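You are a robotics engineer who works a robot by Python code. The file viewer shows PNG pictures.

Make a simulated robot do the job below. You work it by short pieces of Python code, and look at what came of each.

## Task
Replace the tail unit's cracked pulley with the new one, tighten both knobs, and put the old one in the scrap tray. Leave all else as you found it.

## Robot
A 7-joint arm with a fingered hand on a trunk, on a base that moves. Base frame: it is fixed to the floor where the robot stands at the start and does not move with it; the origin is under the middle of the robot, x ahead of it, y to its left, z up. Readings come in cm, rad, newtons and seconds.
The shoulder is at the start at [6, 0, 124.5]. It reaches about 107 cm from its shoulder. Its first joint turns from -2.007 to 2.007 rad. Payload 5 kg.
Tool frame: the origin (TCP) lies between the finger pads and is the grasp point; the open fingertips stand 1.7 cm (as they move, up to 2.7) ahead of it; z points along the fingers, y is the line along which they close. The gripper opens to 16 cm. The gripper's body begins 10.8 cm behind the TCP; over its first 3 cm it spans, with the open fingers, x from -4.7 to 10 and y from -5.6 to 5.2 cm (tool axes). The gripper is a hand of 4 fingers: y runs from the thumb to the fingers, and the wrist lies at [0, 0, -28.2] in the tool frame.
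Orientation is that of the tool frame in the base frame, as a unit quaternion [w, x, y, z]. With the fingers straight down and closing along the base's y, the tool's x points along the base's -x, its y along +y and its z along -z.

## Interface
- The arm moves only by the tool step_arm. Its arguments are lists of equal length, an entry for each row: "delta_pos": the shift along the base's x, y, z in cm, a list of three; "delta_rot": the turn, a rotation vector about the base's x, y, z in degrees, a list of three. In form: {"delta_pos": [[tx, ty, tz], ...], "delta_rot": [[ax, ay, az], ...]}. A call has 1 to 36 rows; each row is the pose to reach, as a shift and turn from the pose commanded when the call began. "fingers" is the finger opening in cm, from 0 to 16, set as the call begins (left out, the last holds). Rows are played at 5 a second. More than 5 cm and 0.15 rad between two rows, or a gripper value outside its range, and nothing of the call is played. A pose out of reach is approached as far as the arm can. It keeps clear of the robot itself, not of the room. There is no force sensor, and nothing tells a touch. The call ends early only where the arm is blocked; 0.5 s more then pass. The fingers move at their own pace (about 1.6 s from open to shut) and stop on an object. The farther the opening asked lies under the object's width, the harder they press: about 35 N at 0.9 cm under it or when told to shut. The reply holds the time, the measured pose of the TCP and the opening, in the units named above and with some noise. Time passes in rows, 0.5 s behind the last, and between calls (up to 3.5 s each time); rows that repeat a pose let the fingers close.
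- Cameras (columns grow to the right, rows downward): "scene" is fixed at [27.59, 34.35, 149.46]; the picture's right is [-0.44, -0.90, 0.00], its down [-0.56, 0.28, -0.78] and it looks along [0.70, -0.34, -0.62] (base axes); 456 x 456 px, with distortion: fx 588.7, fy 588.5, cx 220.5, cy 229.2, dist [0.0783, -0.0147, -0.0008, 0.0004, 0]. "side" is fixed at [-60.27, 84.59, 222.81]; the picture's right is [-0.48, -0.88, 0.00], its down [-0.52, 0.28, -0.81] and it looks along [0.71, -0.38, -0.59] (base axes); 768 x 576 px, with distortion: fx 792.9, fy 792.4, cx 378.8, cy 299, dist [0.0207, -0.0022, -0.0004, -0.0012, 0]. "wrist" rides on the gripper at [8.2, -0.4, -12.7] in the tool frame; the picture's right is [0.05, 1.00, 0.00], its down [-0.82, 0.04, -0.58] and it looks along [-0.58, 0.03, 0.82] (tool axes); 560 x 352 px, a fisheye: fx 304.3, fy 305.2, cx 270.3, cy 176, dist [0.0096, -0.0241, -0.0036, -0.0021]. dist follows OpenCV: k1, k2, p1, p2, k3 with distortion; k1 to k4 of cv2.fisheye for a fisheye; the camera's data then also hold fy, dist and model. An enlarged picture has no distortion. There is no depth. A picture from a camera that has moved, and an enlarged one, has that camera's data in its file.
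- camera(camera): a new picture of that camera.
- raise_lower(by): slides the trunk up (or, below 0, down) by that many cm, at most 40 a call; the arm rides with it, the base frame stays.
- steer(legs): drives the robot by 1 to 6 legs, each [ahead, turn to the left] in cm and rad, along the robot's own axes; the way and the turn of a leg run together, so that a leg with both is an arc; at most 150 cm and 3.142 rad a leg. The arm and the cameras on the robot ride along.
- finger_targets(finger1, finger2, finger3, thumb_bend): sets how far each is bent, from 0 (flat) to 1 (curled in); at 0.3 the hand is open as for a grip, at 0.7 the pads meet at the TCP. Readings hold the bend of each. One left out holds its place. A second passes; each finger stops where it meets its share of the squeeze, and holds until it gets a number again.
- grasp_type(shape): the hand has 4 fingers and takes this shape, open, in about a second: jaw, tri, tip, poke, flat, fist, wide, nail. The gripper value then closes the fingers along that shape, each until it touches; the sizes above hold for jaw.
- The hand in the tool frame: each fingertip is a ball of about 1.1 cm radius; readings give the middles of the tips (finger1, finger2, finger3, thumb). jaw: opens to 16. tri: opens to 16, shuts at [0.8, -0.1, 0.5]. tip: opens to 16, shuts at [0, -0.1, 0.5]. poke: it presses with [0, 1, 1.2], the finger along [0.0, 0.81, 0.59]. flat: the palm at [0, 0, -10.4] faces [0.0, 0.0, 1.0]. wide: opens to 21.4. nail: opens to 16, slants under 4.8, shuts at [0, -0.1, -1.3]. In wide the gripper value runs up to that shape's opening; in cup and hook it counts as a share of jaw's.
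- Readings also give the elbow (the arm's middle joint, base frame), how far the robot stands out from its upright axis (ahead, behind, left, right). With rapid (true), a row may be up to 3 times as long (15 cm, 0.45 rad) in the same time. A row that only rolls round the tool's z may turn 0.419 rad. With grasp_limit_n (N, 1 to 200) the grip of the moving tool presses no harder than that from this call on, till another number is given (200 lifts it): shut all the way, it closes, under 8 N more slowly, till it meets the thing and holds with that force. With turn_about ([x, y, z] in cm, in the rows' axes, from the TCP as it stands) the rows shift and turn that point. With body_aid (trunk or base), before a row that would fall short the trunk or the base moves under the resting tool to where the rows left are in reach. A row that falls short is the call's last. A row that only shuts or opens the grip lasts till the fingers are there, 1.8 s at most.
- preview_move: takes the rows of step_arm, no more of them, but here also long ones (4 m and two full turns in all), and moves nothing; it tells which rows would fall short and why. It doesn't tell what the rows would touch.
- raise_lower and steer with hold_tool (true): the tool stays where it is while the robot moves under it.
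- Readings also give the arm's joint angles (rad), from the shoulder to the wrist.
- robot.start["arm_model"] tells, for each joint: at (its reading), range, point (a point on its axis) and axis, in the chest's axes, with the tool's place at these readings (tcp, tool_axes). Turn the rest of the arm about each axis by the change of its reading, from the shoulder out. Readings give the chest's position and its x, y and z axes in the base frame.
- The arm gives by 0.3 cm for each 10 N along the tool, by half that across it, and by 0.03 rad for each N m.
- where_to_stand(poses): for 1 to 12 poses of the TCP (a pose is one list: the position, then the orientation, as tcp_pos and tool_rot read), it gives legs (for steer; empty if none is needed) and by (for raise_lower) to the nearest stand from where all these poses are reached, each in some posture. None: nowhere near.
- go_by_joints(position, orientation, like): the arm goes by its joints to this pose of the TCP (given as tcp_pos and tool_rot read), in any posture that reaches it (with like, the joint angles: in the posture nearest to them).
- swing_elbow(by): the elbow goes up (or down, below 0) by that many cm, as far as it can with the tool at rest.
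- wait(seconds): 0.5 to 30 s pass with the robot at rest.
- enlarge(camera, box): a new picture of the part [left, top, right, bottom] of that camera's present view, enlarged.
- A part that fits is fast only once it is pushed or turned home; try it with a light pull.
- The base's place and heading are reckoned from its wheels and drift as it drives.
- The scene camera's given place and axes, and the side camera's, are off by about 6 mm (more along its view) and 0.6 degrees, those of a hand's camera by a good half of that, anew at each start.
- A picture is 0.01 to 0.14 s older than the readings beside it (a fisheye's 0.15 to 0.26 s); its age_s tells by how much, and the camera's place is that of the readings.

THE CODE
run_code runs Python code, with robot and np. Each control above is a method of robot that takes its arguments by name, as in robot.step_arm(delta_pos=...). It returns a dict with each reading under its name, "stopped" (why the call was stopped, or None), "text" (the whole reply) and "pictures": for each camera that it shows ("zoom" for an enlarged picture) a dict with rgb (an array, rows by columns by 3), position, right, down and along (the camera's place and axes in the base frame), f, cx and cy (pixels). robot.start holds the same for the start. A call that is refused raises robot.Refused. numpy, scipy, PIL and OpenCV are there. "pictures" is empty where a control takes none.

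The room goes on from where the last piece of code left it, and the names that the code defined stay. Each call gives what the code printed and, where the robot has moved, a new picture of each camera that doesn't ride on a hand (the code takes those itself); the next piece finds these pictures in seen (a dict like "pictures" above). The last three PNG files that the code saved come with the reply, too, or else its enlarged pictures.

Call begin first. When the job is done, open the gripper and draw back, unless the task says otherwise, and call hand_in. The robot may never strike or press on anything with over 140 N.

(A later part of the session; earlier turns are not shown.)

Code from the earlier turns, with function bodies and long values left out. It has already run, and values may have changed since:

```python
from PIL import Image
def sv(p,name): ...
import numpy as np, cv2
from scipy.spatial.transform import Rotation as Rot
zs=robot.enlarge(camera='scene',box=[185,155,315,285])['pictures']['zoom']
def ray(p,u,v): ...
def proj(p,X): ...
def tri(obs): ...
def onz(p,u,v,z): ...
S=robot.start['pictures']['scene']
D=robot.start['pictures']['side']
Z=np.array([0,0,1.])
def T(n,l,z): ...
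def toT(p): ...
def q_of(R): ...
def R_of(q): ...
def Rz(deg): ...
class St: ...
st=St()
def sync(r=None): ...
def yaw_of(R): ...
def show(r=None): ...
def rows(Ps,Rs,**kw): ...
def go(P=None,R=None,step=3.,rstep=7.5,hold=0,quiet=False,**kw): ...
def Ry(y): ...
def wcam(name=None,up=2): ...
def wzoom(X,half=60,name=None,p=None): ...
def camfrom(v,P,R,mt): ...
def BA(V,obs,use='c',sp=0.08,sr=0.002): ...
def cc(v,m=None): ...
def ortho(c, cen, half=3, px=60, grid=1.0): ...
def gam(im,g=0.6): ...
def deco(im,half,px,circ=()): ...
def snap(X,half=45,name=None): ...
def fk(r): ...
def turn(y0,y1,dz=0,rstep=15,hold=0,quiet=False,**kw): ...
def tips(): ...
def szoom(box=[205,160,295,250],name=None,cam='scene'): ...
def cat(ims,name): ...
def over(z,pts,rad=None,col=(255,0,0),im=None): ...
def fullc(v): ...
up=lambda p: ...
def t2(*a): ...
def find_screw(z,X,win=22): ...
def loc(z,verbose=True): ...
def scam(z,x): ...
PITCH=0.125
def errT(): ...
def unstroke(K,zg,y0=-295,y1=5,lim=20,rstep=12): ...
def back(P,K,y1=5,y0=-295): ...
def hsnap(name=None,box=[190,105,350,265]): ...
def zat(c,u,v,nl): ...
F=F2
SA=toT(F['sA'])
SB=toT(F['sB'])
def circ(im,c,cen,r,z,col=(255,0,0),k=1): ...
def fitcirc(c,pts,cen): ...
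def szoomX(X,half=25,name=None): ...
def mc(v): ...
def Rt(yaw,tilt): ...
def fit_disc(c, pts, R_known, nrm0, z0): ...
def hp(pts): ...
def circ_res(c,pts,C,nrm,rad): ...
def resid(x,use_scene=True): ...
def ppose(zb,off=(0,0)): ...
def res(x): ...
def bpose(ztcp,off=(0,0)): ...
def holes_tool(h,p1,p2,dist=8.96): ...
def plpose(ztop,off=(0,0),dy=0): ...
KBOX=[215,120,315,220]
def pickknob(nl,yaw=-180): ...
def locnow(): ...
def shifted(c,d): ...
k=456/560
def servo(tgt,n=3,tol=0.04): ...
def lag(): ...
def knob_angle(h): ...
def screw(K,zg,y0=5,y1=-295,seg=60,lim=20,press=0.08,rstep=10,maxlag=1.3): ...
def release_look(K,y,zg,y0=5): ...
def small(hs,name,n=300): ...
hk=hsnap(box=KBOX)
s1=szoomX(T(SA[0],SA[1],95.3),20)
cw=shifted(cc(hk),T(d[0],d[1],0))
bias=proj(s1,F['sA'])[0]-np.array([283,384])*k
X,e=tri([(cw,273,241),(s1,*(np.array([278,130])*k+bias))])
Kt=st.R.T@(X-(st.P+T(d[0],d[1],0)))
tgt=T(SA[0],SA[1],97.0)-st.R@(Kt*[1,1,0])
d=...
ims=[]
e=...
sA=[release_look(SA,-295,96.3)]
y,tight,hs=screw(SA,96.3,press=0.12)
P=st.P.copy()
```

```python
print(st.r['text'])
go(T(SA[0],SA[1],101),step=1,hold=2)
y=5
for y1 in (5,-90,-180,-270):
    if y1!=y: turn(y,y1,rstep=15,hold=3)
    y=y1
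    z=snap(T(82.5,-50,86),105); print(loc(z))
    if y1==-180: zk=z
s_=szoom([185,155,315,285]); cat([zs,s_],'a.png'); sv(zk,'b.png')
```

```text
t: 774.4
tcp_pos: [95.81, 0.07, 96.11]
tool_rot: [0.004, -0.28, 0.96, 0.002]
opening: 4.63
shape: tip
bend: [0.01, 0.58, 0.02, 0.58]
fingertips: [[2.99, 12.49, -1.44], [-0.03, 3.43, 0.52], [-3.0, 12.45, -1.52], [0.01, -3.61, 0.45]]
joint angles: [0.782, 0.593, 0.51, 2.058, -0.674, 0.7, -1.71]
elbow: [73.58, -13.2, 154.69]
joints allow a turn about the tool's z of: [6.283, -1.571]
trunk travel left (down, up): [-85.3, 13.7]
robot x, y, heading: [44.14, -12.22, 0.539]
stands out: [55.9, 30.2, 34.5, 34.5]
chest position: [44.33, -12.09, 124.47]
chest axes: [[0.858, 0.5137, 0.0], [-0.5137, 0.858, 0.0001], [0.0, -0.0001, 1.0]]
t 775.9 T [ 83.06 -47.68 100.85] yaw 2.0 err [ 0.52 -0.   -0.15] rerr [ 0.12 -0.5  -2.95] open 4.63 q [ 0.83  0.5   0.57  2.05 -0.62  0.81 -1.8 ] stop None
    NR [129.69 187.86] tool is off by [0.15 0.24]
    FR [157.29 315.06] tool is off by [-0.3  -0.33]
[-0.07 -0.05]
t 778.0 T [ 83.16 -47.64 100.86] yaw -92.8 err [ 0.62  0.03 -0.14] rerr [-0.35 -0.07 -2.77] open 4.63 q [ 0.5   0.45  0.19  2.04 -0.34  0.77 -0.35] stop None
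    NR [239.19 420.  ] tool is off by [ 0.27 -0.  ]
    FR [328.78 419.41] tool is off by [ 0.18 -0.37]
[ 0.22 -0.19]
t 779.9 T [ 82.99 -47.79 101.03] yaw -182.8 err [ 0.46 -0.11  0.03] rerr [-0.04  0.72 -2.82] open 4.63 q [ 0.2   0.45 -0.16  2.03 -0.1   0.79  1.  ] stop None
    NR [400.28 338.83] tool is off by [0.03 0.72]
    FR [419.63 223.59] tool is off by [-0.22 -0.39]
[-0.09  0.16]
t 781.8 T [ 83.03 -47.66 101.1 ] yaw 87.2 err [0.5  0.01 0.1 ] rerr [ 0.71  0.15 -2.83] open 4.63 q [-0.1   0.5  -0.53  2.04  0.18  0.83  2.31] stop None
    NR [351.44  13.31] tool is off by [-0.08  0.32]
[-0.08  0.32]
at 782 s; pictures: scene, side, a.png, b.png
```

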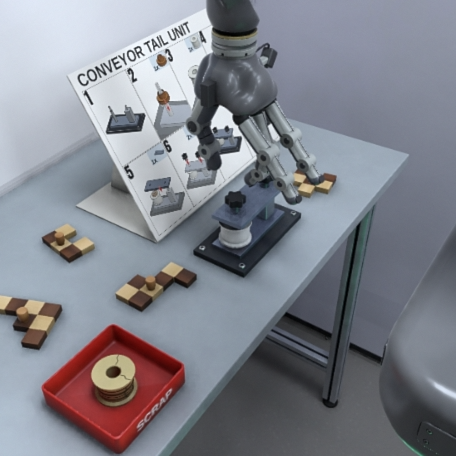

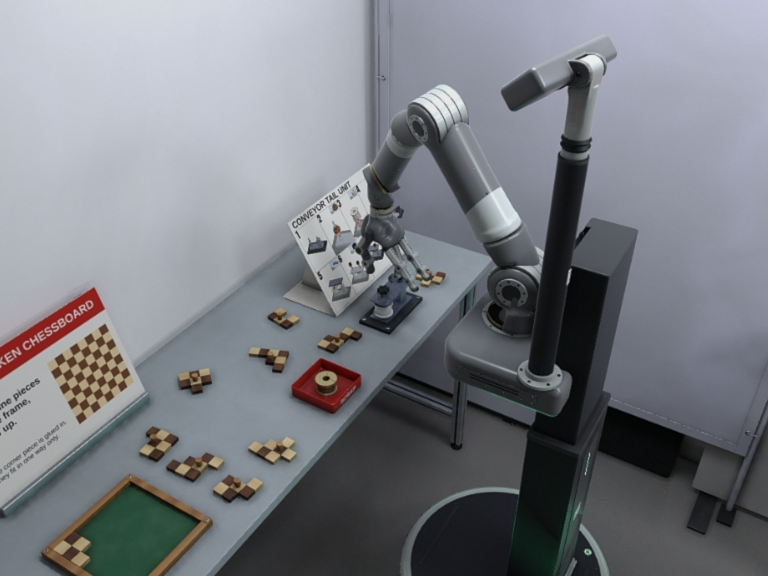

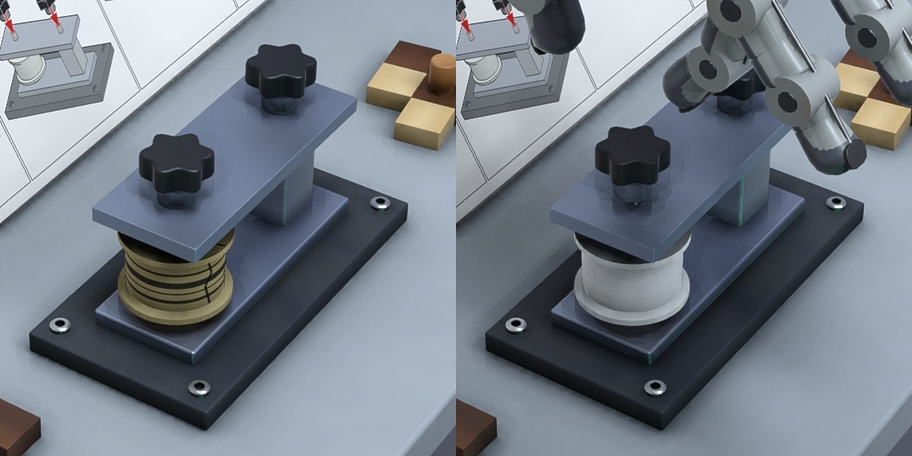

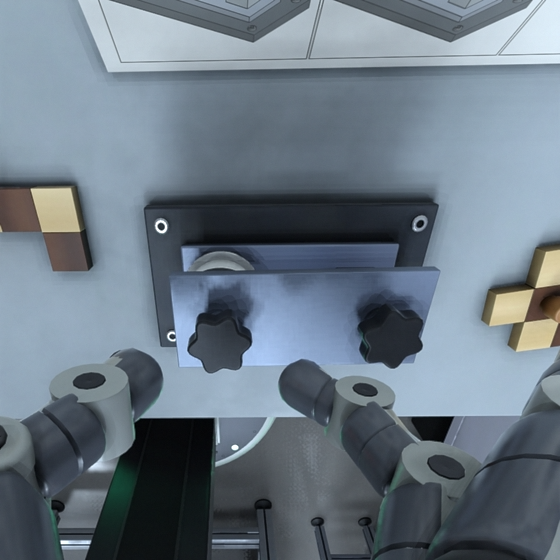

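```python
def resync(ys=(-270,-225,-180,-135,-180,-225,-270)):
    dP=[];dR=[]; y=ys[0]
    for y1 in ys:
        if y1!=y: turn(y,y1,rstep=12,hold=2,quiet=True)
        y=y1; dP.append(np.array(st.r['tcp_pos'])-st.P); dR.append(st.R.T@R_of(st.r['tool_rot']))
    dP=np.mean(dP,0)-T(-0.17,0.03,-0.13); D_=Rot.from_matrix(np.array(dR)).mean().as_matrix()@Rot.from_euler('z',-0.15,degrees=True).as_matrix()
    print(toT(dP),Rot.from_matrix(D_).as_rotvec(degrees=True))
    st.P=st.P+dP; st.R=st.R@D_
resync()
go(T(SA[0],SA[1],101),Ry(-270),hold=2)
y=-270; ds=[]
for y1 in (-270,-180,-90,0,-90,-180):
    if y1!=y: turn(y,y1,rstep=15,hold=3)
    y=y1
    z=snap(T(82.5,-50,86),105); ds.append(loc(z))
    if y1==-180: zk=z
print(np.mean([d for d in ds if d is not None],0))
cat([deco(gam(ortho(cc(zk),[*K[:2],zz_],2.5,90)),2.5,90,[1.68,1.3]) for K,zz_ in ((SA,95.7),(SB,95.25))],'a.png')
```

```text
[ 0.68 -0.06  0.11] [-0.15 -0.53  2.64]
t 790.7 T [ 82.37 -47.61 100.93] yaw 89.7 err [-0.17  0.06 -0.07] rerr [ 0.04  0.16 -0.26] open 4.63 q [-0.11  0.48 -0.54  2.06  0.17  0.81  2.28] stop None
    NL [330.21 327.79] tool is off by [-0.1   0.03]
    FL [226.32 324.08] tool is off by [-0.12 -0.02]
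    NR [364.31  21.79] tool is off by [-0.16 -0.02]
t 792.5 T [ 82.29 -47.64 100.79] yaw -180.2 err [-0.25  0.04 -0.21] rerr [-0.09 -0.33 -0.2 ] open 4.63 q [ 0.21  0.43 -0.15  2.07 -0.09  0.75  0.96] stop None
    NL [163.22 330.55] tool is off by [0.03 0.06]
    FL [158.19 217.65] tool is off by [0.02 0.07]
    FR [415.   228.92] tool is off by [-0.01  0.01]
t 794.4 T [ 82.36 -47.47 100.89] yaw -90.1 err [-0.18  0.21 -0.11] rerr [-0.04 -0.16 -0.1 ] open 4.63 q [ 0.53  0.44  0.21  2.07 -0.34  0.75 -0.4 ] stop None
    NL [217.56 209.93] tool is off by [0.04 0.11]
    FL [339.87 215.5 ] tool is off by [0.01 0.14]
    NR [226.79 419.87] tool is off by [0.08 0.09]
    FR [315.74 422.92] tool is off by [0.03 0.13]
t 796.4 T [ 82.29 -47.68 100.79] yaw -0.2 err [-0.24 -0.01 -0.21] rerr [-0.22  0.06 -0.2 ] open 4.63 q [ 0.83  0.5   0.56  2.06 -0.63  0.81 -1.75] stop None
    NL [396.25 221.63] tool is off by [ 0.04 -0.08]
    FL [382.92 333.73] tool is off by [-0.05 -0.09]
    NR [134.04 209.7 ] tool is off by [ 0.06 -0.12]
t 798.2 T [ 82.25 -47.6  100.81] yaw -90.3 err [-0.29  0.07 -0.19] rerr [ 0.08  0.31 -0.26] open 4.63 q [ 0.53  0.44  0.21  2.06 -0.35  0.77 -0.4 ] stop None
    NL [213.85 209.56] tool is off by [-0.07  0.03]
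    FL [336.31 214.6 ] tool is off by [-0.13  0.03]
    NR [223.68 419.86] tool is off by [-0.12  0.07]
    FR [312.34 422.68] tool is off by [-0.17  0.09]
t 800.1 T [ 82.33 -47.67 100.92] yaw -180.3 err [-0.2   0.   -0.08] rerr [ 0.25  0.05 -0.34] open 4.63 q [ 0.24  0.43 -0.13  2.06 -0.1   0.76  0.97] stop None
    NL [169.65 329.35] tool is off by [-0.01  0.06]
    FL [164.41 216.54] tool is off by [0.02 0.06]
    NR [394.  340.5] tool is off by [0.16 0.45]
    FR [422.73 227.73] tool is off by [-0.02  0.04]
[-0.02  0.04]
at 800 s; pictures: scene, side, a.png
```

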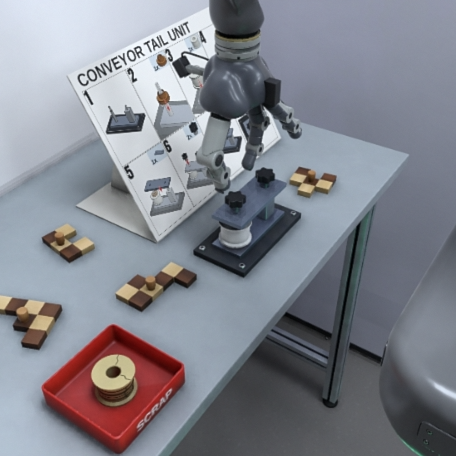

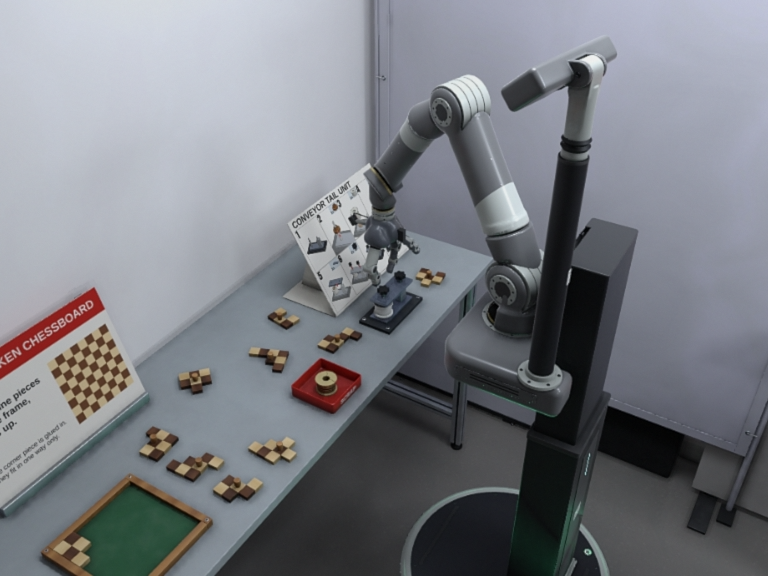

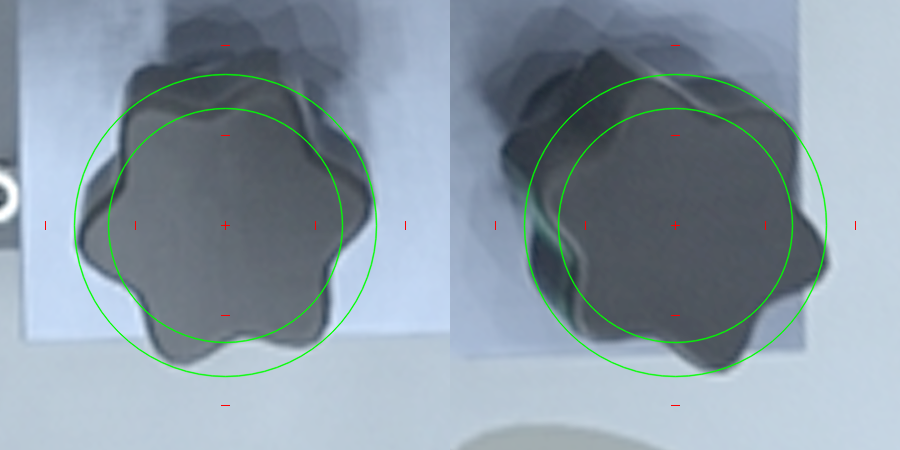

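```python
def screw2(K,zg,y0,y1,seg=60,lim=20,press=0.03,rstep=10,maxlag=0.6):
    go(T(K[0],K[1],zg),quiet=True,step=0.7,hold=1)
    go(fingers=0,hold=4,quiet=True,grasp_limit_n=lim); go(st.P-Z*press,quiet=True,hold=1)
    hs=[hsnap(box=KBOX)]; log=[(y0,round(lag(),1),st.r['opening'],*np.round(knob_angle(hs[0])))]; y=y0; tight=False
    while y>y1+1e-6:
        yn=max(y1,y-seg); r=turn(y,yn,dz=-PITCH*(y-yn)/360,rstep=rstep,quiet=True,hold=2); y=yn
        if r['stopped']: raise RuntimeError('blocked')
        h=hsnap(box=KBOX); hs.append(h); log.append((y,round(lag(),1),st.r['opening'],*np.round(knob_angle(h))))
        if lag()>maxlag or abs(st.r['opening']-log[0][2])>0.3 or abs(log[-1][3]-log[0][3])>14: tight=True; break
    print(' | '.join('%d: lag %.1f op %.2f lobe %d,%d'%l for l in log),'TIGHT?' if tight else '')
    return y,tight,hs
def rel(K,y,zg,y0):
    go(fingers=4.7,hold=2,quiet=True); go(T(K[0],K[1],zg),quiet=True); turn(y,y0,rstep=20,quiet=True,hold=1)
turn(-180,38,rstep=15,quiet=True,hold=1); print(st.r['joint angles'])
zg=96.22
y,tight,hs=screw2(SA,zg,38,-82,press=0.08); small(hs,'a.png'); totA=260+120
P=st.P.copy(); go(P+Z*0.55,step=0.2,hold=2,quiet=True); print('pull',errT()); go(P+Z*0.08,step=0.3,quiet=True)
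sA=[gam(szoomX(T(SA[0],SA[1],95),20)['rgb'],0.7)]
zg-=0.04; rel(SA,y,zg,38); cat(sA,'b.png')
```

```text
[0.934, 0.527, 0.691, 2.068, -0.733, 0.834, -2.347]
38: lag -0.0 op 2.62 lobe 275,393 | -22: lag 0.0 op 2.56 lobe 277,392 | -82: lag -0.5 op 2.56 lobe 277,390 
pull [ 0.04  0.13 -0.54]
at 818 s; pictures: scene, side, a.png, b.png
```

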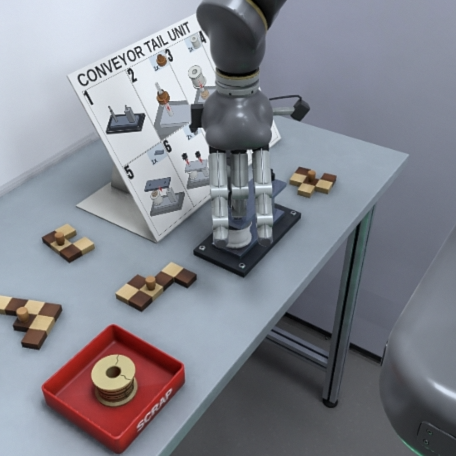

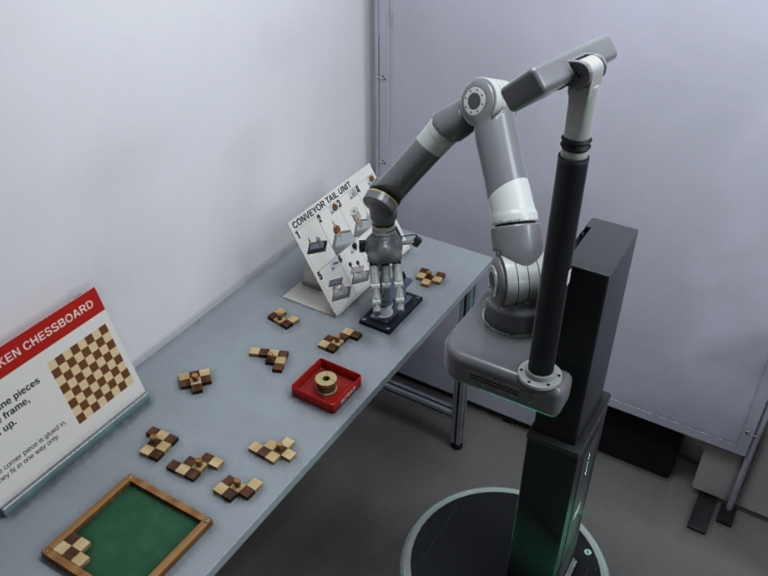

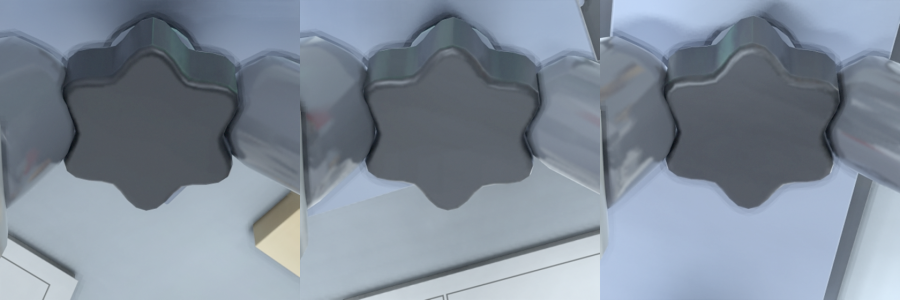

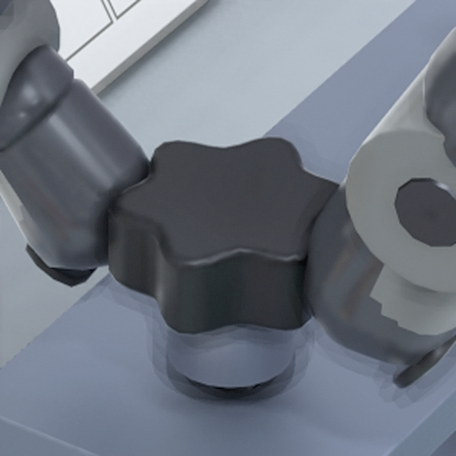

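```python
for i in range(12):
    y,tight,hs=screw2(SA,zg,38,-82,seg=60 if totA<1250 else 30); totA+=38-y
    if tight: break
    if i%3==2: sA.append(gam(szoomX(T(SA[0],SA[1],95),20)['rgb'],0.7))
    zg=max(95.82,zg-0.04); rel(SA,y,zg,38)
print(totA,y,zg); sA.append(gam(szoomX(T(SA[0],SA[1],95),20)['rgb'],0.7)); small(hs,'a.png'); cat(sA[-4:],'b.png')
```

```text
38: lag -0.2 op 2.54 lobe 276,391 | -22: lag -0.4 op 2.53 lobe 279,391 | -82: lag -0.7 op 2.53 lobe 282,390 
38: lag -0.4 op 2.54 lobe 273,386 | -22: lag -0.2 op 2.52 lobe 276,385 | -82: lag -0.5 op 2.50 lobe 278,385 
38: lag -0.4 op 2.59 lobe 273,388 | -22: lag -0.3 op 2.61 lobe 273,386 | -82: lag -0.5 op 2.57 lobe 277,387 
38: lag -0.4 op 2.66 lobe 276,386 | -22: lag -0.3 op 2.66 lobe 277,385 | -82: lag -0.5 op 2.66 lobe 276,386 
38: lag -0.0 op 2.55 lobe 278,381 | -22: lag -0.5 op 2.51 lobe 281,381 | -82: lag -0.5 op 2.49 lobe 282,381 
38: lag -0.2 op 2.55 lobe 278,391 | -22: lag -0.4 op 2.55 lobe 277,388 | -82: lag -0.5 op 2.55 lobe 277,387 
38: lag -0.3 op 2.59 lobe 278,383 | -22: lag -0.3 op 2.60 lobe 277,382 | -82: lag -0.4 op 2.60 lobe 278,382 
38: lag -0.3 op 2.54 lobe 286,398 | -22: lag -0.3 op 2.54 lobe 286,396 | -82: lag -0.3 op 2.53 lobe 284,396 
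38: lag -0.2 op 2.60 lobe 280,389 | 8: lag -0.4 op 2.63 lobe 281,389 | -22: lag -0.1 op 2.63 lobe 280,390 | -52: lag -0.5 op 2.62 lobe 282,388 | -82: lag -0.5 op 2.62 lobe 279,388 
38: lag -0.0 op 2.62 lobe 285,387 | 8: lag -0.1 op 2.62 lobe 283,387 | -22: lag -0.2 op 2.62 lobe 285,387 | -52: lag -0.0 op 2.62 lobe 288,386 | -82: lag 0.4 op 2.62 lobe 291,387 
38: lag -0.3 op 2.76 lobe 284,391 | 8: lag 0.4 op 2.76 lobe 294,389 | -22: lag 0.9 op 2.75 lobe 310,395 TIGHT?
1640 -22 95.82
at 935 s; pictures: scene, side, a.png, b.png
```

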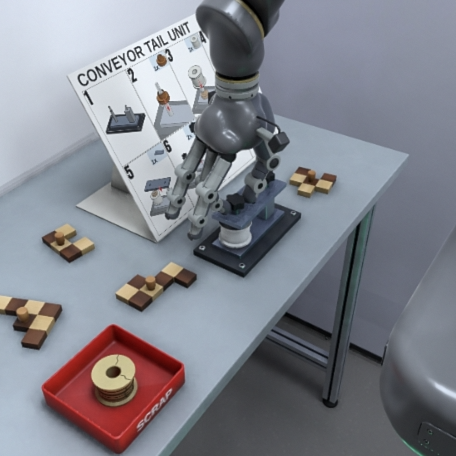

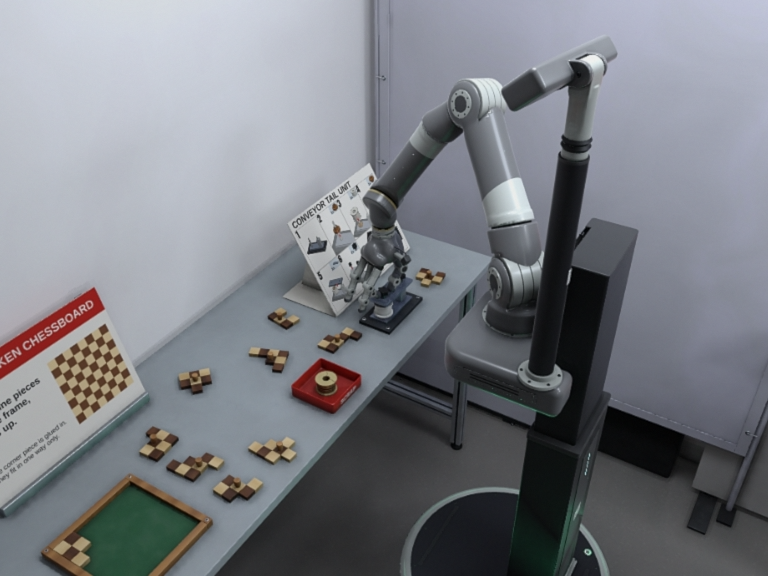

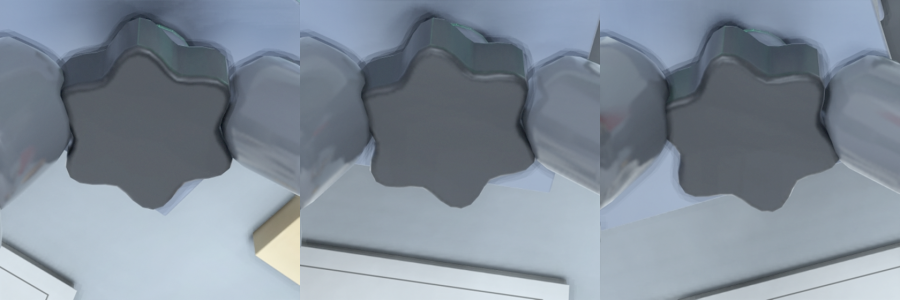

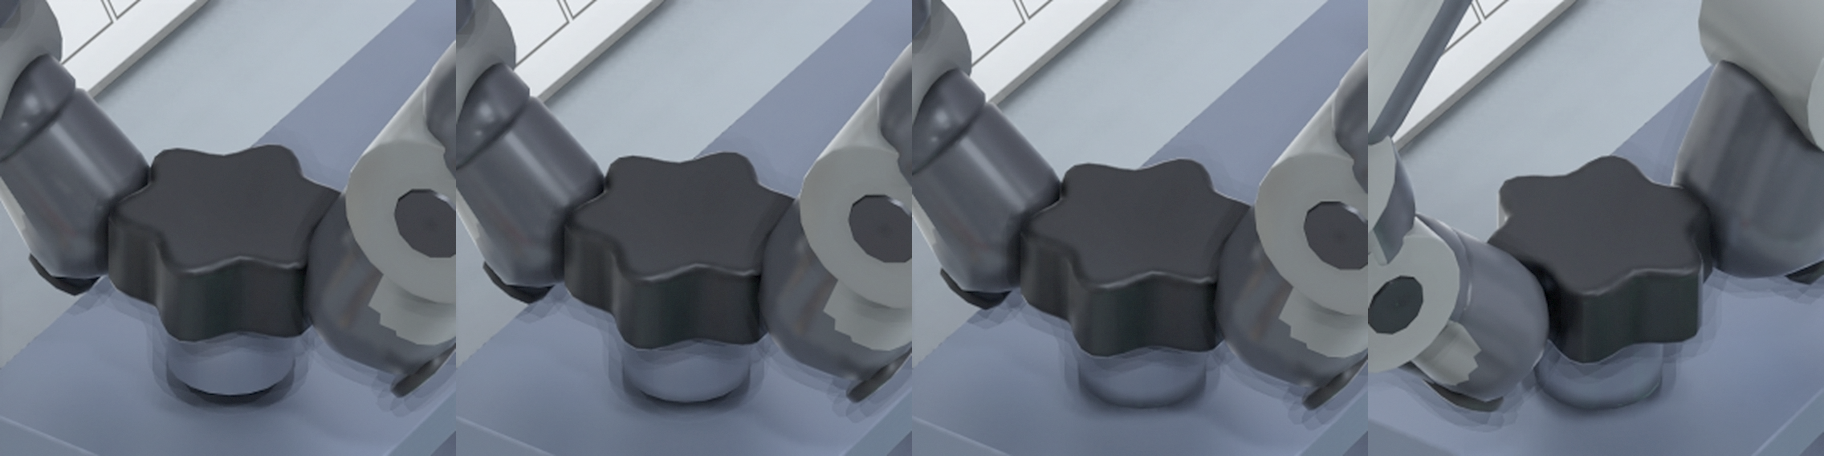

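```python
def star_fit(h,K,ztop=95.25):
    c=cc(h); g=cv2.GaussianBlur(h['rgb'].astype('f4').mean(2),(0,0),1.0)
    gx=cv2.Sobel(np.log(g+8),cv2.CV_32F,1,0); gy=cv2.Sobel(np.log(g+8),cv2.CV_32F,0,1); E=cv2.GaussianBlur(np.hypot(gx,gy),(0,0),2.0)
    cd=toT(c['position'])[:2]-K[:2]; far=np.arctan2(-cd[1],-cd[0])
    t=far+np.radians(np.linspace(-95,95,96))
    def sc(x):
        r=1.31+0.39*((1+np.cos(6*(t-np.radians(x[0])-np.pi/2)))/2)**1.3
        X=np.array([T(K[0]+x[1]+a*np.cos(b),K[1]+x[2]+a*np.sin(b),ztop-0.08) for a,b in zip(r,t)]); uv=proj(c,X)
        return -cv2.remap(E,uv[:,:1].astype('f4'),uv[:,1:].astype('f4'),cv2.INTER_LINEAR).mean()
    from scipy.optimize import minimize
    best=min(([a,dx,dy] for a in range(0,60,4) for dx in (-0.2,-0.1,0,0.1,0.2) for dy in (-0.2,-0.1,0,0.1,0.2)),key=sc)
    s=minimize(sc,best,method='Nelder-Mead',options=dict(initial_simplex=np.array(best)+np.array([[0,0,0],[2,0,0],[0,.05,0],[0,0,.05]])))
    return s.x[0]%60,s.x[1:]
def look(K,y):
    go(fingers=4.7,hold=2,quiet=True); go(T(K[0],K[1],98.3),step=1,quiet=True,hold=2)
    h=snap(T(K[0],K[1],95.2),42); a,o=star_fit(h,K); print('lobes at %.1f'%a,o); return a,deco(gam(ortho(cc(h),[*K[:2],95.25],2.5,70)),2.5,70,[1.68,1.3])
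aA,im=look(SA,-22); sv({'rgb':im},'a.png')
```

```text
lobes at 26.9 [0.34 0.05]
at 937 s; pictures: scene, side, a.png
```

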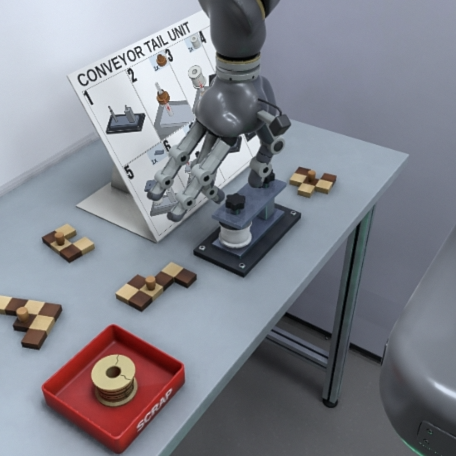

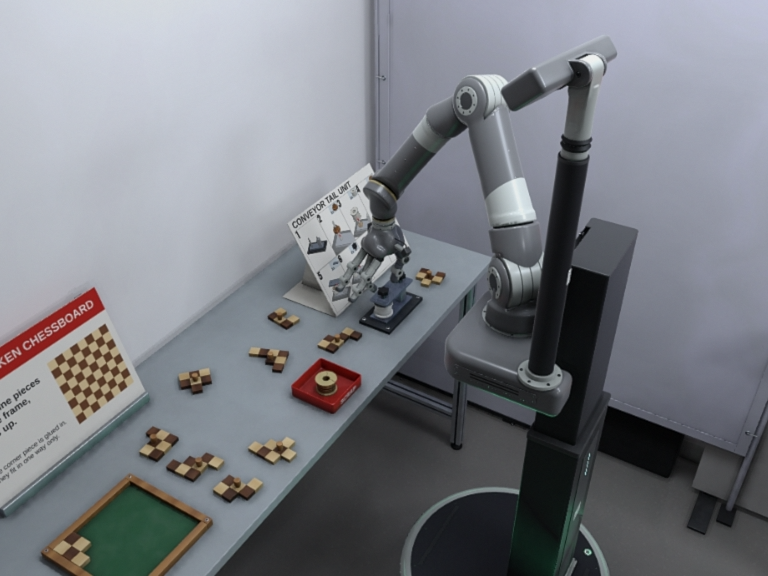

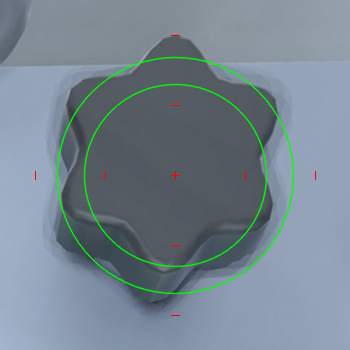

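```python
d,z=locnow(); print('loc',d)
def final(K,y0,nmax=8,dstep=8,zg=95.7,lim=35):
    go(T(K[0],K[1],97.5),quiet=True); y=yaw_of(st.R); y=y-360 if y>60 else y
    if abs(y-y0)>0.5: turn(y,y0,quiet=True)
    go(T(K[0],K[1],zg),quiet=True,step=0.5,hold=2); d,_=locnow(); print('loc',d)
    if d is not None and np.linalg.norm(d)>0.1 and np.linalg.norm(d)<0.45: go(st.P-T(d[0],d[1],0)*0.8,hold=2,quiet=True)
    go(fingers=0,hold=5,quiet=True,grasp_limit_n=lim)
    hs=[hsnap(box=KBOX)]; log=[(y0,round(lag(),1),st.r['opening'],*np.round(knob_angle(hs[0])))]; y=y0
    for i in range(nmax):
        r=turn(y,y-dstep,rstep=2,quiet=True,hold=1); y-=dstep
        if r['stopped']: raise RuntimeError('blocked')
        h=hsnap(box=KBOX); hs.append(h); log.append((y,round(lag(),1),st.r['opening'],*np.round(knob_angle(h))))
        if lag()>2.4 or abs(log[-1][3]-log[0][3])>36 or abs(st.r['opening']-log[0][2])>0.3: break
    print(' | '.join('%d: lag %.1f op %.2f lobe %d,%d'%l for l in log))
    turn(y,y+min(2,max(0,lag())),quiet=True)
    return y,hs
y,hs=final(SA,-3); small(hs[::2]+hs[-1:],'a.png')
aA2,im=look(SA,y); sv({'rgb':im},'b.png')
```

```text
loc [-0.35 -0.06]
loc [-0.12 -0.08]
-3: lag -0.2 op 2.50 lobe 279,388 | -11: lag 1.1 op 2.50 lobe 289,387 | -19: lag 1.0 op 2.53 lobe 293,384 | -27: lag 1.2 op 2.53 lobe 294,382 | -35: lag 1.3 op 2.53 lobe 296,381 | -43: lag 1.5 op 2.53 lobe 297,378 | -51: lag 1.4 op 2.54 lobe 300,378 | -59: lag 1.5 op 2.52 lobe 303,376 | -67: lag 1.5 op 2.54 lobe 308,362
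lobes at 43.4 [ 0.09 -0.17]
at 958 s; pictures: scene, side, a.png, b.png
```

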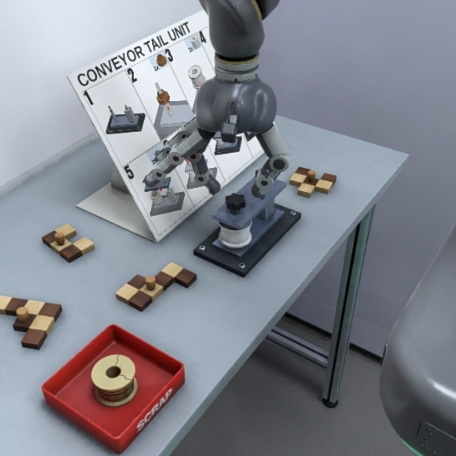

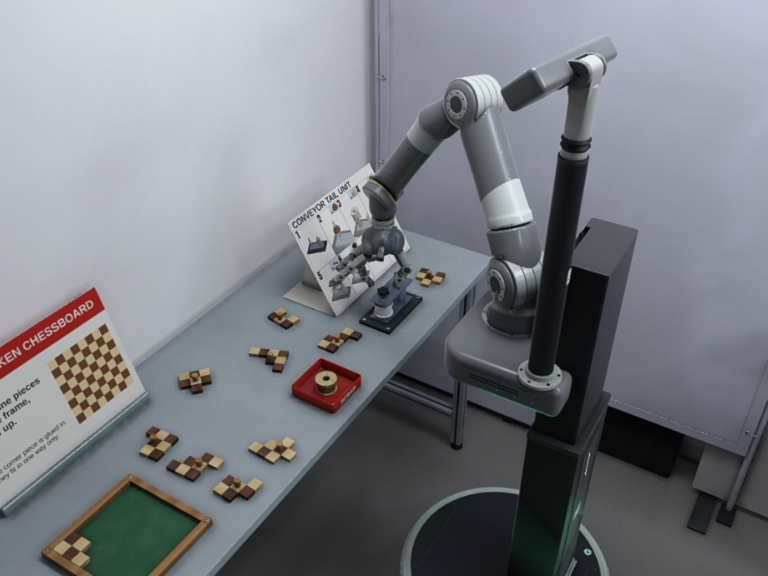

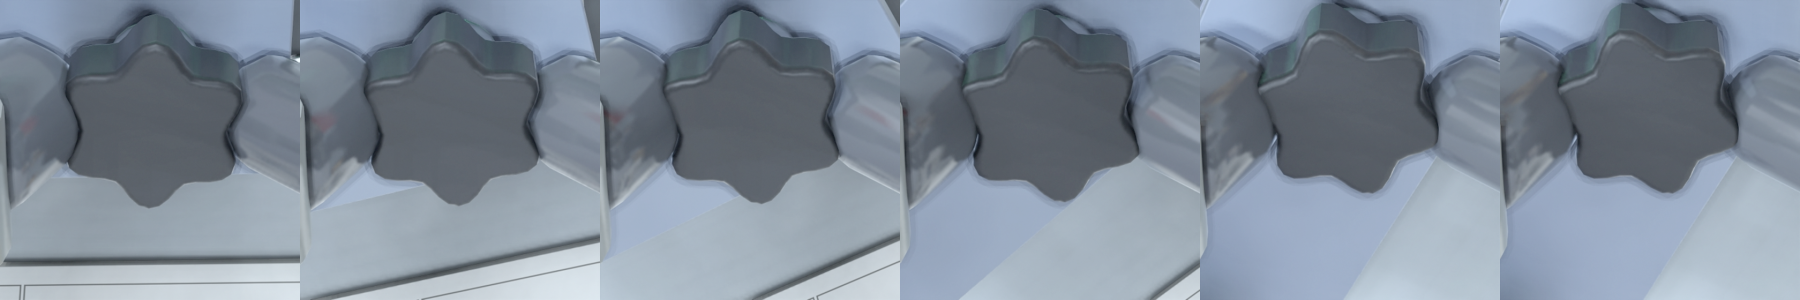

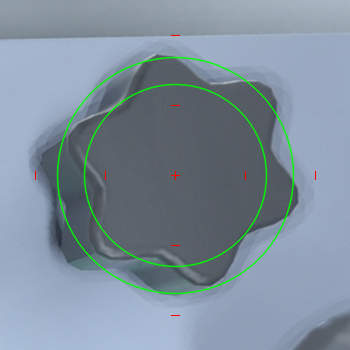

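```python
go(T(SA[0],SA[1],101),quiet=True); turn(yaw_of(st.R),-164,quiet=True); go(T(SB[0],SB[1],101),quiet=True)
aB,im0=look(SB,-164)
y0=-180+((aB+30)%60 if (aB+30)%60<40 else (aB+30)%60-60); print(y0)
y,hs=final(SB,y0); small(hs[::2]+hs[-1:],'a.png')
aB2,im=look(SB,y); cat([im0,im],'b.png')
```

```text
lobes at 45.2 [-0.21 -0.02]
-164.77290361934806
loc [ 0.03 -0.18]
-164: lag -0.2 op 2.75 lobe 293,391 | -172: lag 0.6 op 2.75 lobe 302,391 | -180: lag 0.7 op 2.75 lobe 303,392 | -188: lag 0.8 op 2.75 lobe 305,391 | -196: lag 1.0 op 2.75 lobe 307,388 | -204: lag 1.0 op 2.75 lobe 309,386 | -212: lag 1.4 op 2.75 lobe 311,385 | -220: lag 1.3 op 2.75 lobe 313,381 | -228: lag 1.4 op 2.73 lobe 315,378
lobes at 56.1 [-0.12  0.06]
at 982 s; pictures: scene, side, a.png, b.png
```

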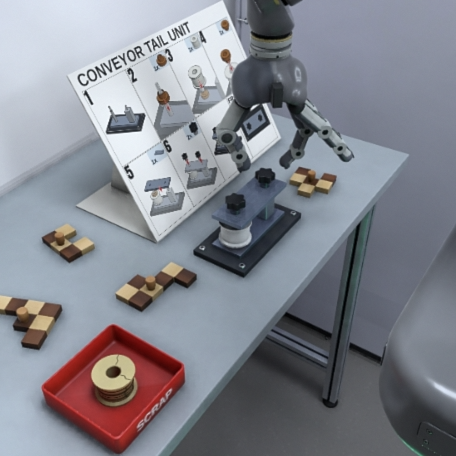

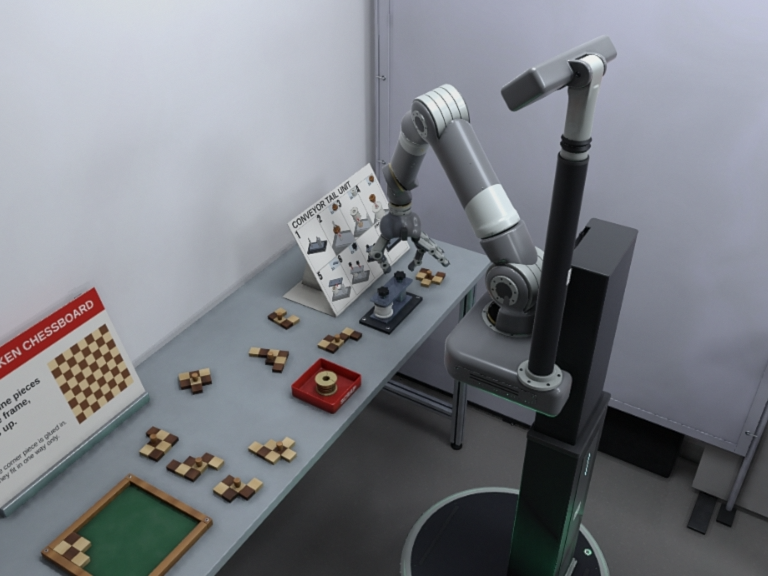

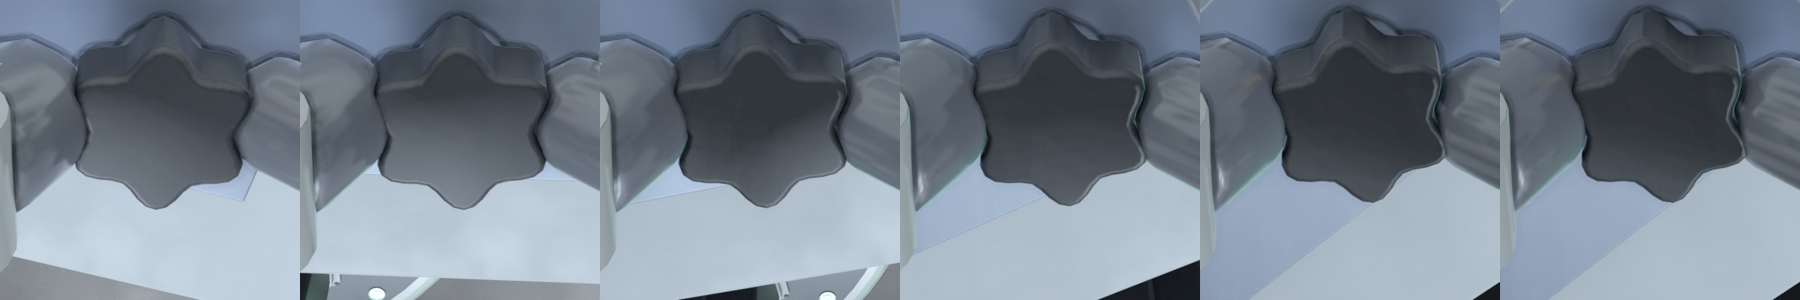

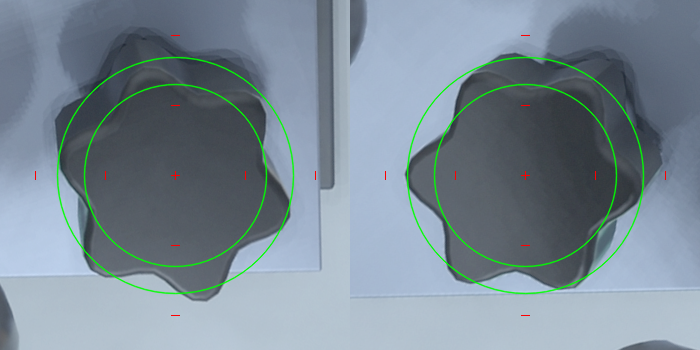

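```python
y,hs=final(SB,-154,nmax=5); aB3,imB=look(SB,y); print('B advanced',(aB2-aB3)%60)
go(T(SB[0],SB[1],101),quiet=True); go(T(SA[0],SA[1],101),quiet=True); turn(y,13,quiet=True)
y,hs2=final(SA,13,nmax=5); aA3,imA=look(SA,y); print('A advanced',(aA2-aA3)%60)
small([hs[0],hs[-1],hs2[0],hs2[-1]],'a.png'); cat([imB,imA],'b.png')
```

```text
loc [-0.    0.08]
-154: lag -0.3 op 2.71 lobe 283,396 | -162: lag 0.9 op 2.71 lobe 297,395 | -170: lag 1.7 op 2.73 lobe 309,388 | -178: lag 1.5 op 2.73 lobe 312,386 | -186: lag 1.7 op 2.73 lobe 312,384 | -194: lag 1.7 op 2.73 lobe 316,385
lobes at 39.8 [-0.2   0.01]
B advanced 16.31885364516087
loc [-0.12 -0.16]
13: lag 0.1 op 2.58 lobe 277,400 | 5: lag 1.3 op 2.59 lobe 290,396 | -3: lag 1.6 op 2.60 lobe 303,377 | -11: lag 0.9 op 2.60 lobe 311,348 | -19: lag 0.7 op 2.53 lobe 285,319 | -27: lag 1.1 op 2.46 lobe 272,303
lobes at 43.1 [ 0.17 -0.13]
A advanced 0.2911909790495528
at 1018 s; pictures: scene, side, a.png, b.png
```

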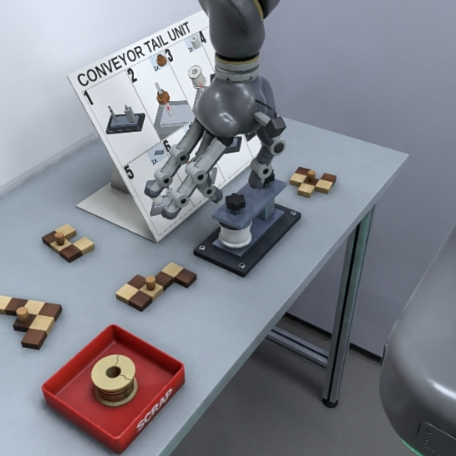

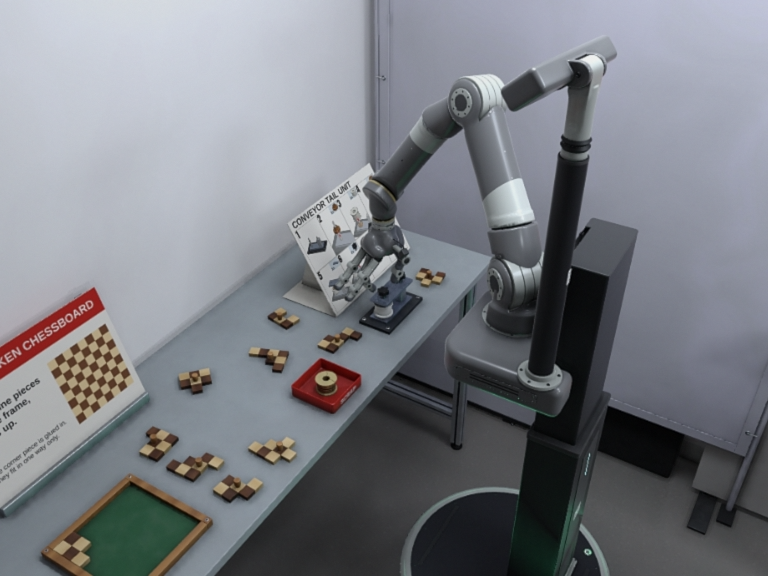

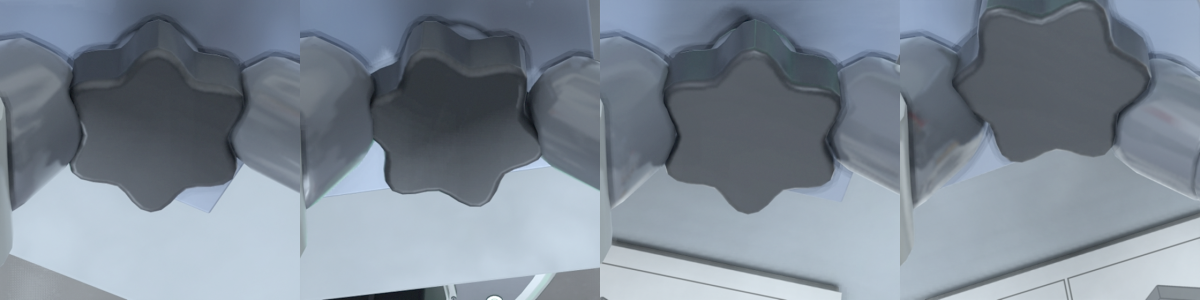

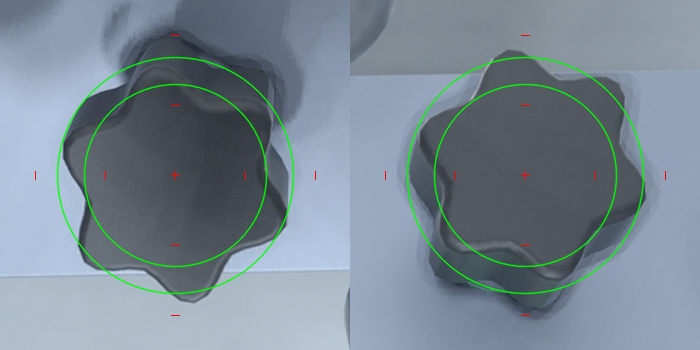

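```python
go(T(SA[0],SA[1],104),step=1.5,quiet=True); r=robot.grasp_type(shape='jaw'); st.r=r
go(T(74,-50,104),Ry(0),fingers=16,hold=3,quiet=True); zf=snap(T(82.6,-52,91),80)
go(T(72,-55,119),quiet=True); r=robot.steer(legs=[[-22,0]]); print(r['text'])
sf=szoom([185,155,315,285]); cat([cv2.resize(zs['rgb'],(560,560)),cv2.resize(sf['rgb'],(560,560)),zf['rgb']],'a.png')
Sn=robot.camera(camera='scene')['pictures']['scene']; Dn=robot.camera(camera='side')['pictures']['side']
df=lambda a,b:np.clip(np.abs(a['rgb'].astype(int)-b['rgb'].astype(int))*3,0,255).astype('u1')
Image.fromarray(np.hstack([cv2.resize(df(S,Sn),(576,576)),df(D,Dn)])).save('b.png')
```

```text
t: 1024.8
tcp_pos: [70.18, -23.09, 118.77]
tool_rot: [0.0, -0.26, 0.966, 0.0]
opening: 15.91
shape: jaw
bend: [0.3, 0.3, 0.3, 0.3]
fingertips: [[2.96, 9.11, 0.61], [-0.03, 9.08, 0.62], [-3.01, 8.95, 0.63], [-0.06, -9.3, 0.44]]
joint angles: [1.052, 0.005, 0.445, 2.089, -0.342, 1.232, -2.496]
elbow: [34.13, -21.07, 163.27]
trunk travel left (down, up): [-85.3, 13.7]
robot x, y, heading: [24.99, -23.98, 0.544]
stands out: [45.8, 30.2, 34.5, 34.5]
chest position: [25.01, -23.61, 124.44]
chest axes: [[0.8555, 0.5179, -0.0009], [-0.5179, 0.8555, 0.0], [0.0008, 0.0005, 1.0]]
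at 1025 s; pictures: scene, side, a.png, b.png
```

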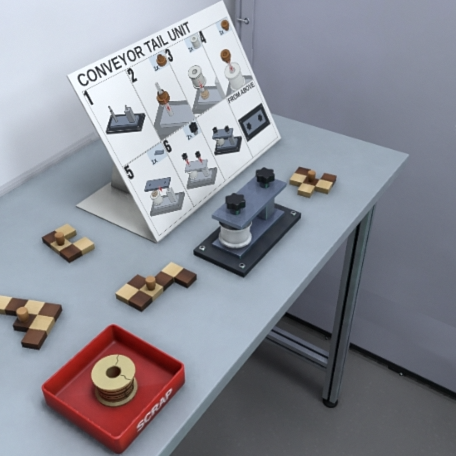

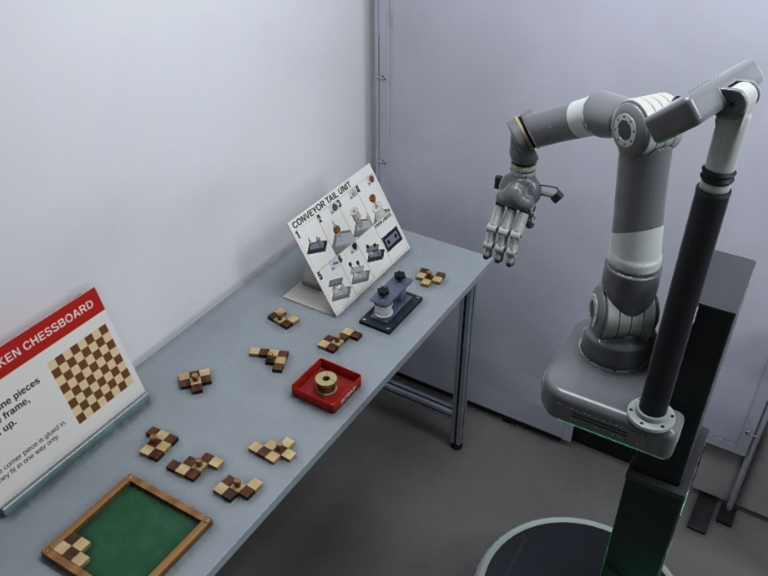

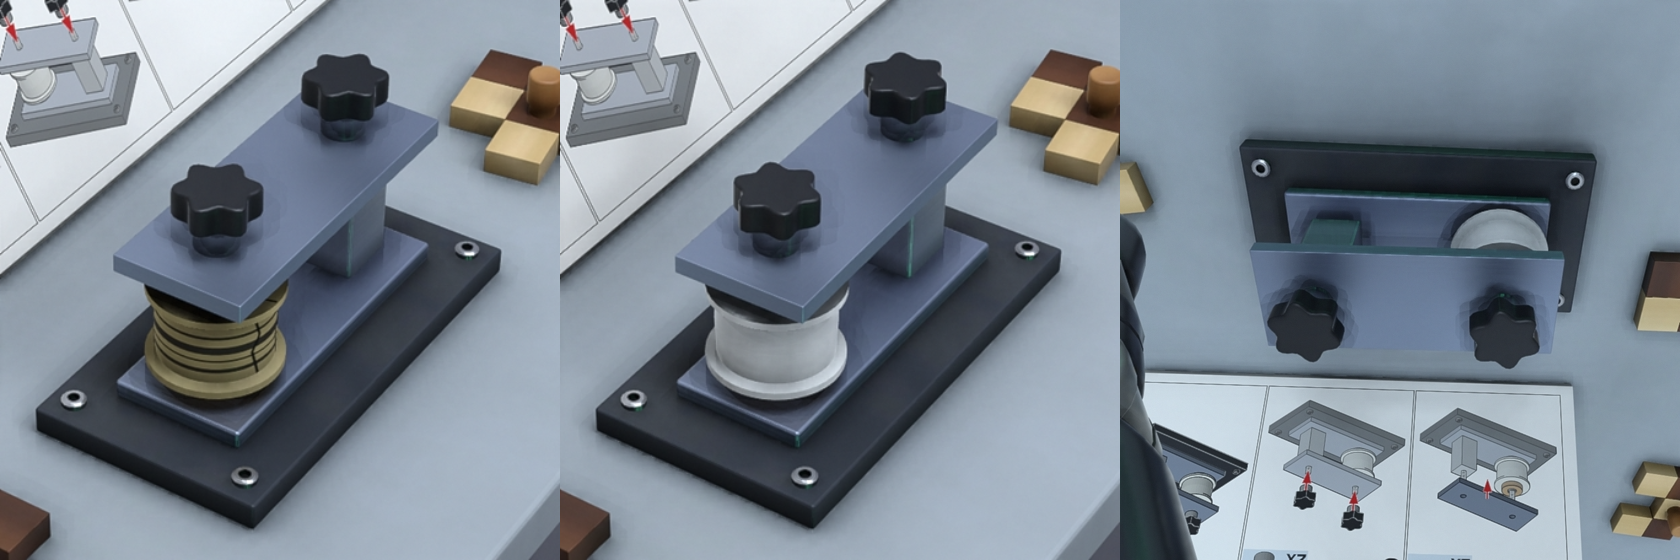

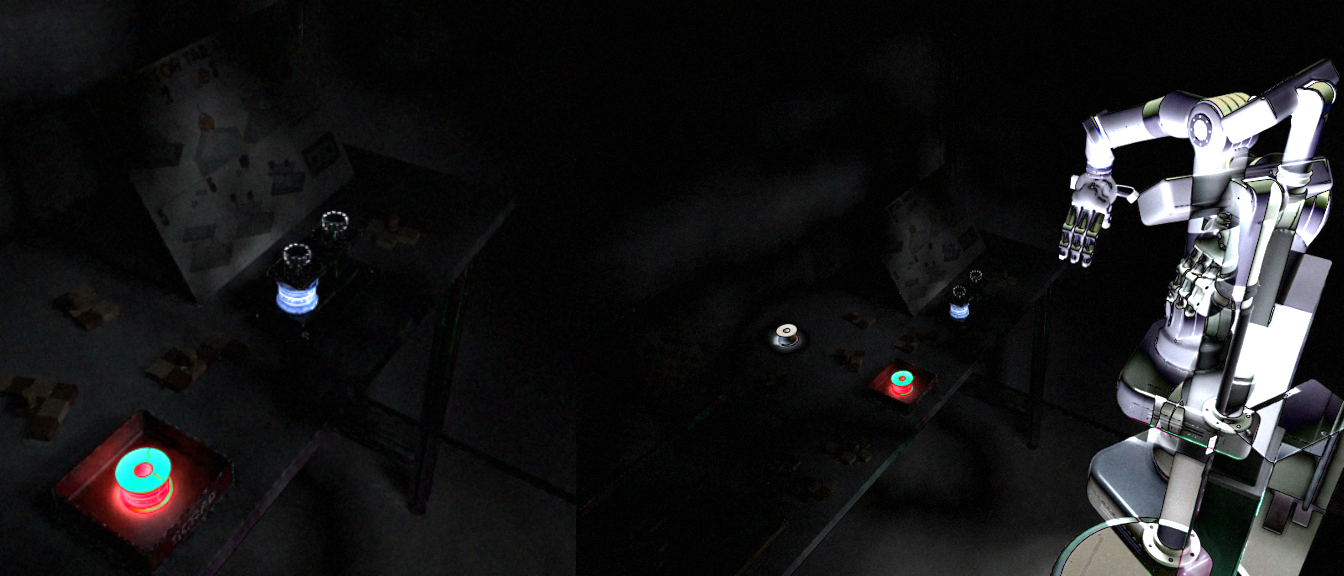

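Request:
hand_in()

```text
Handed in.
```

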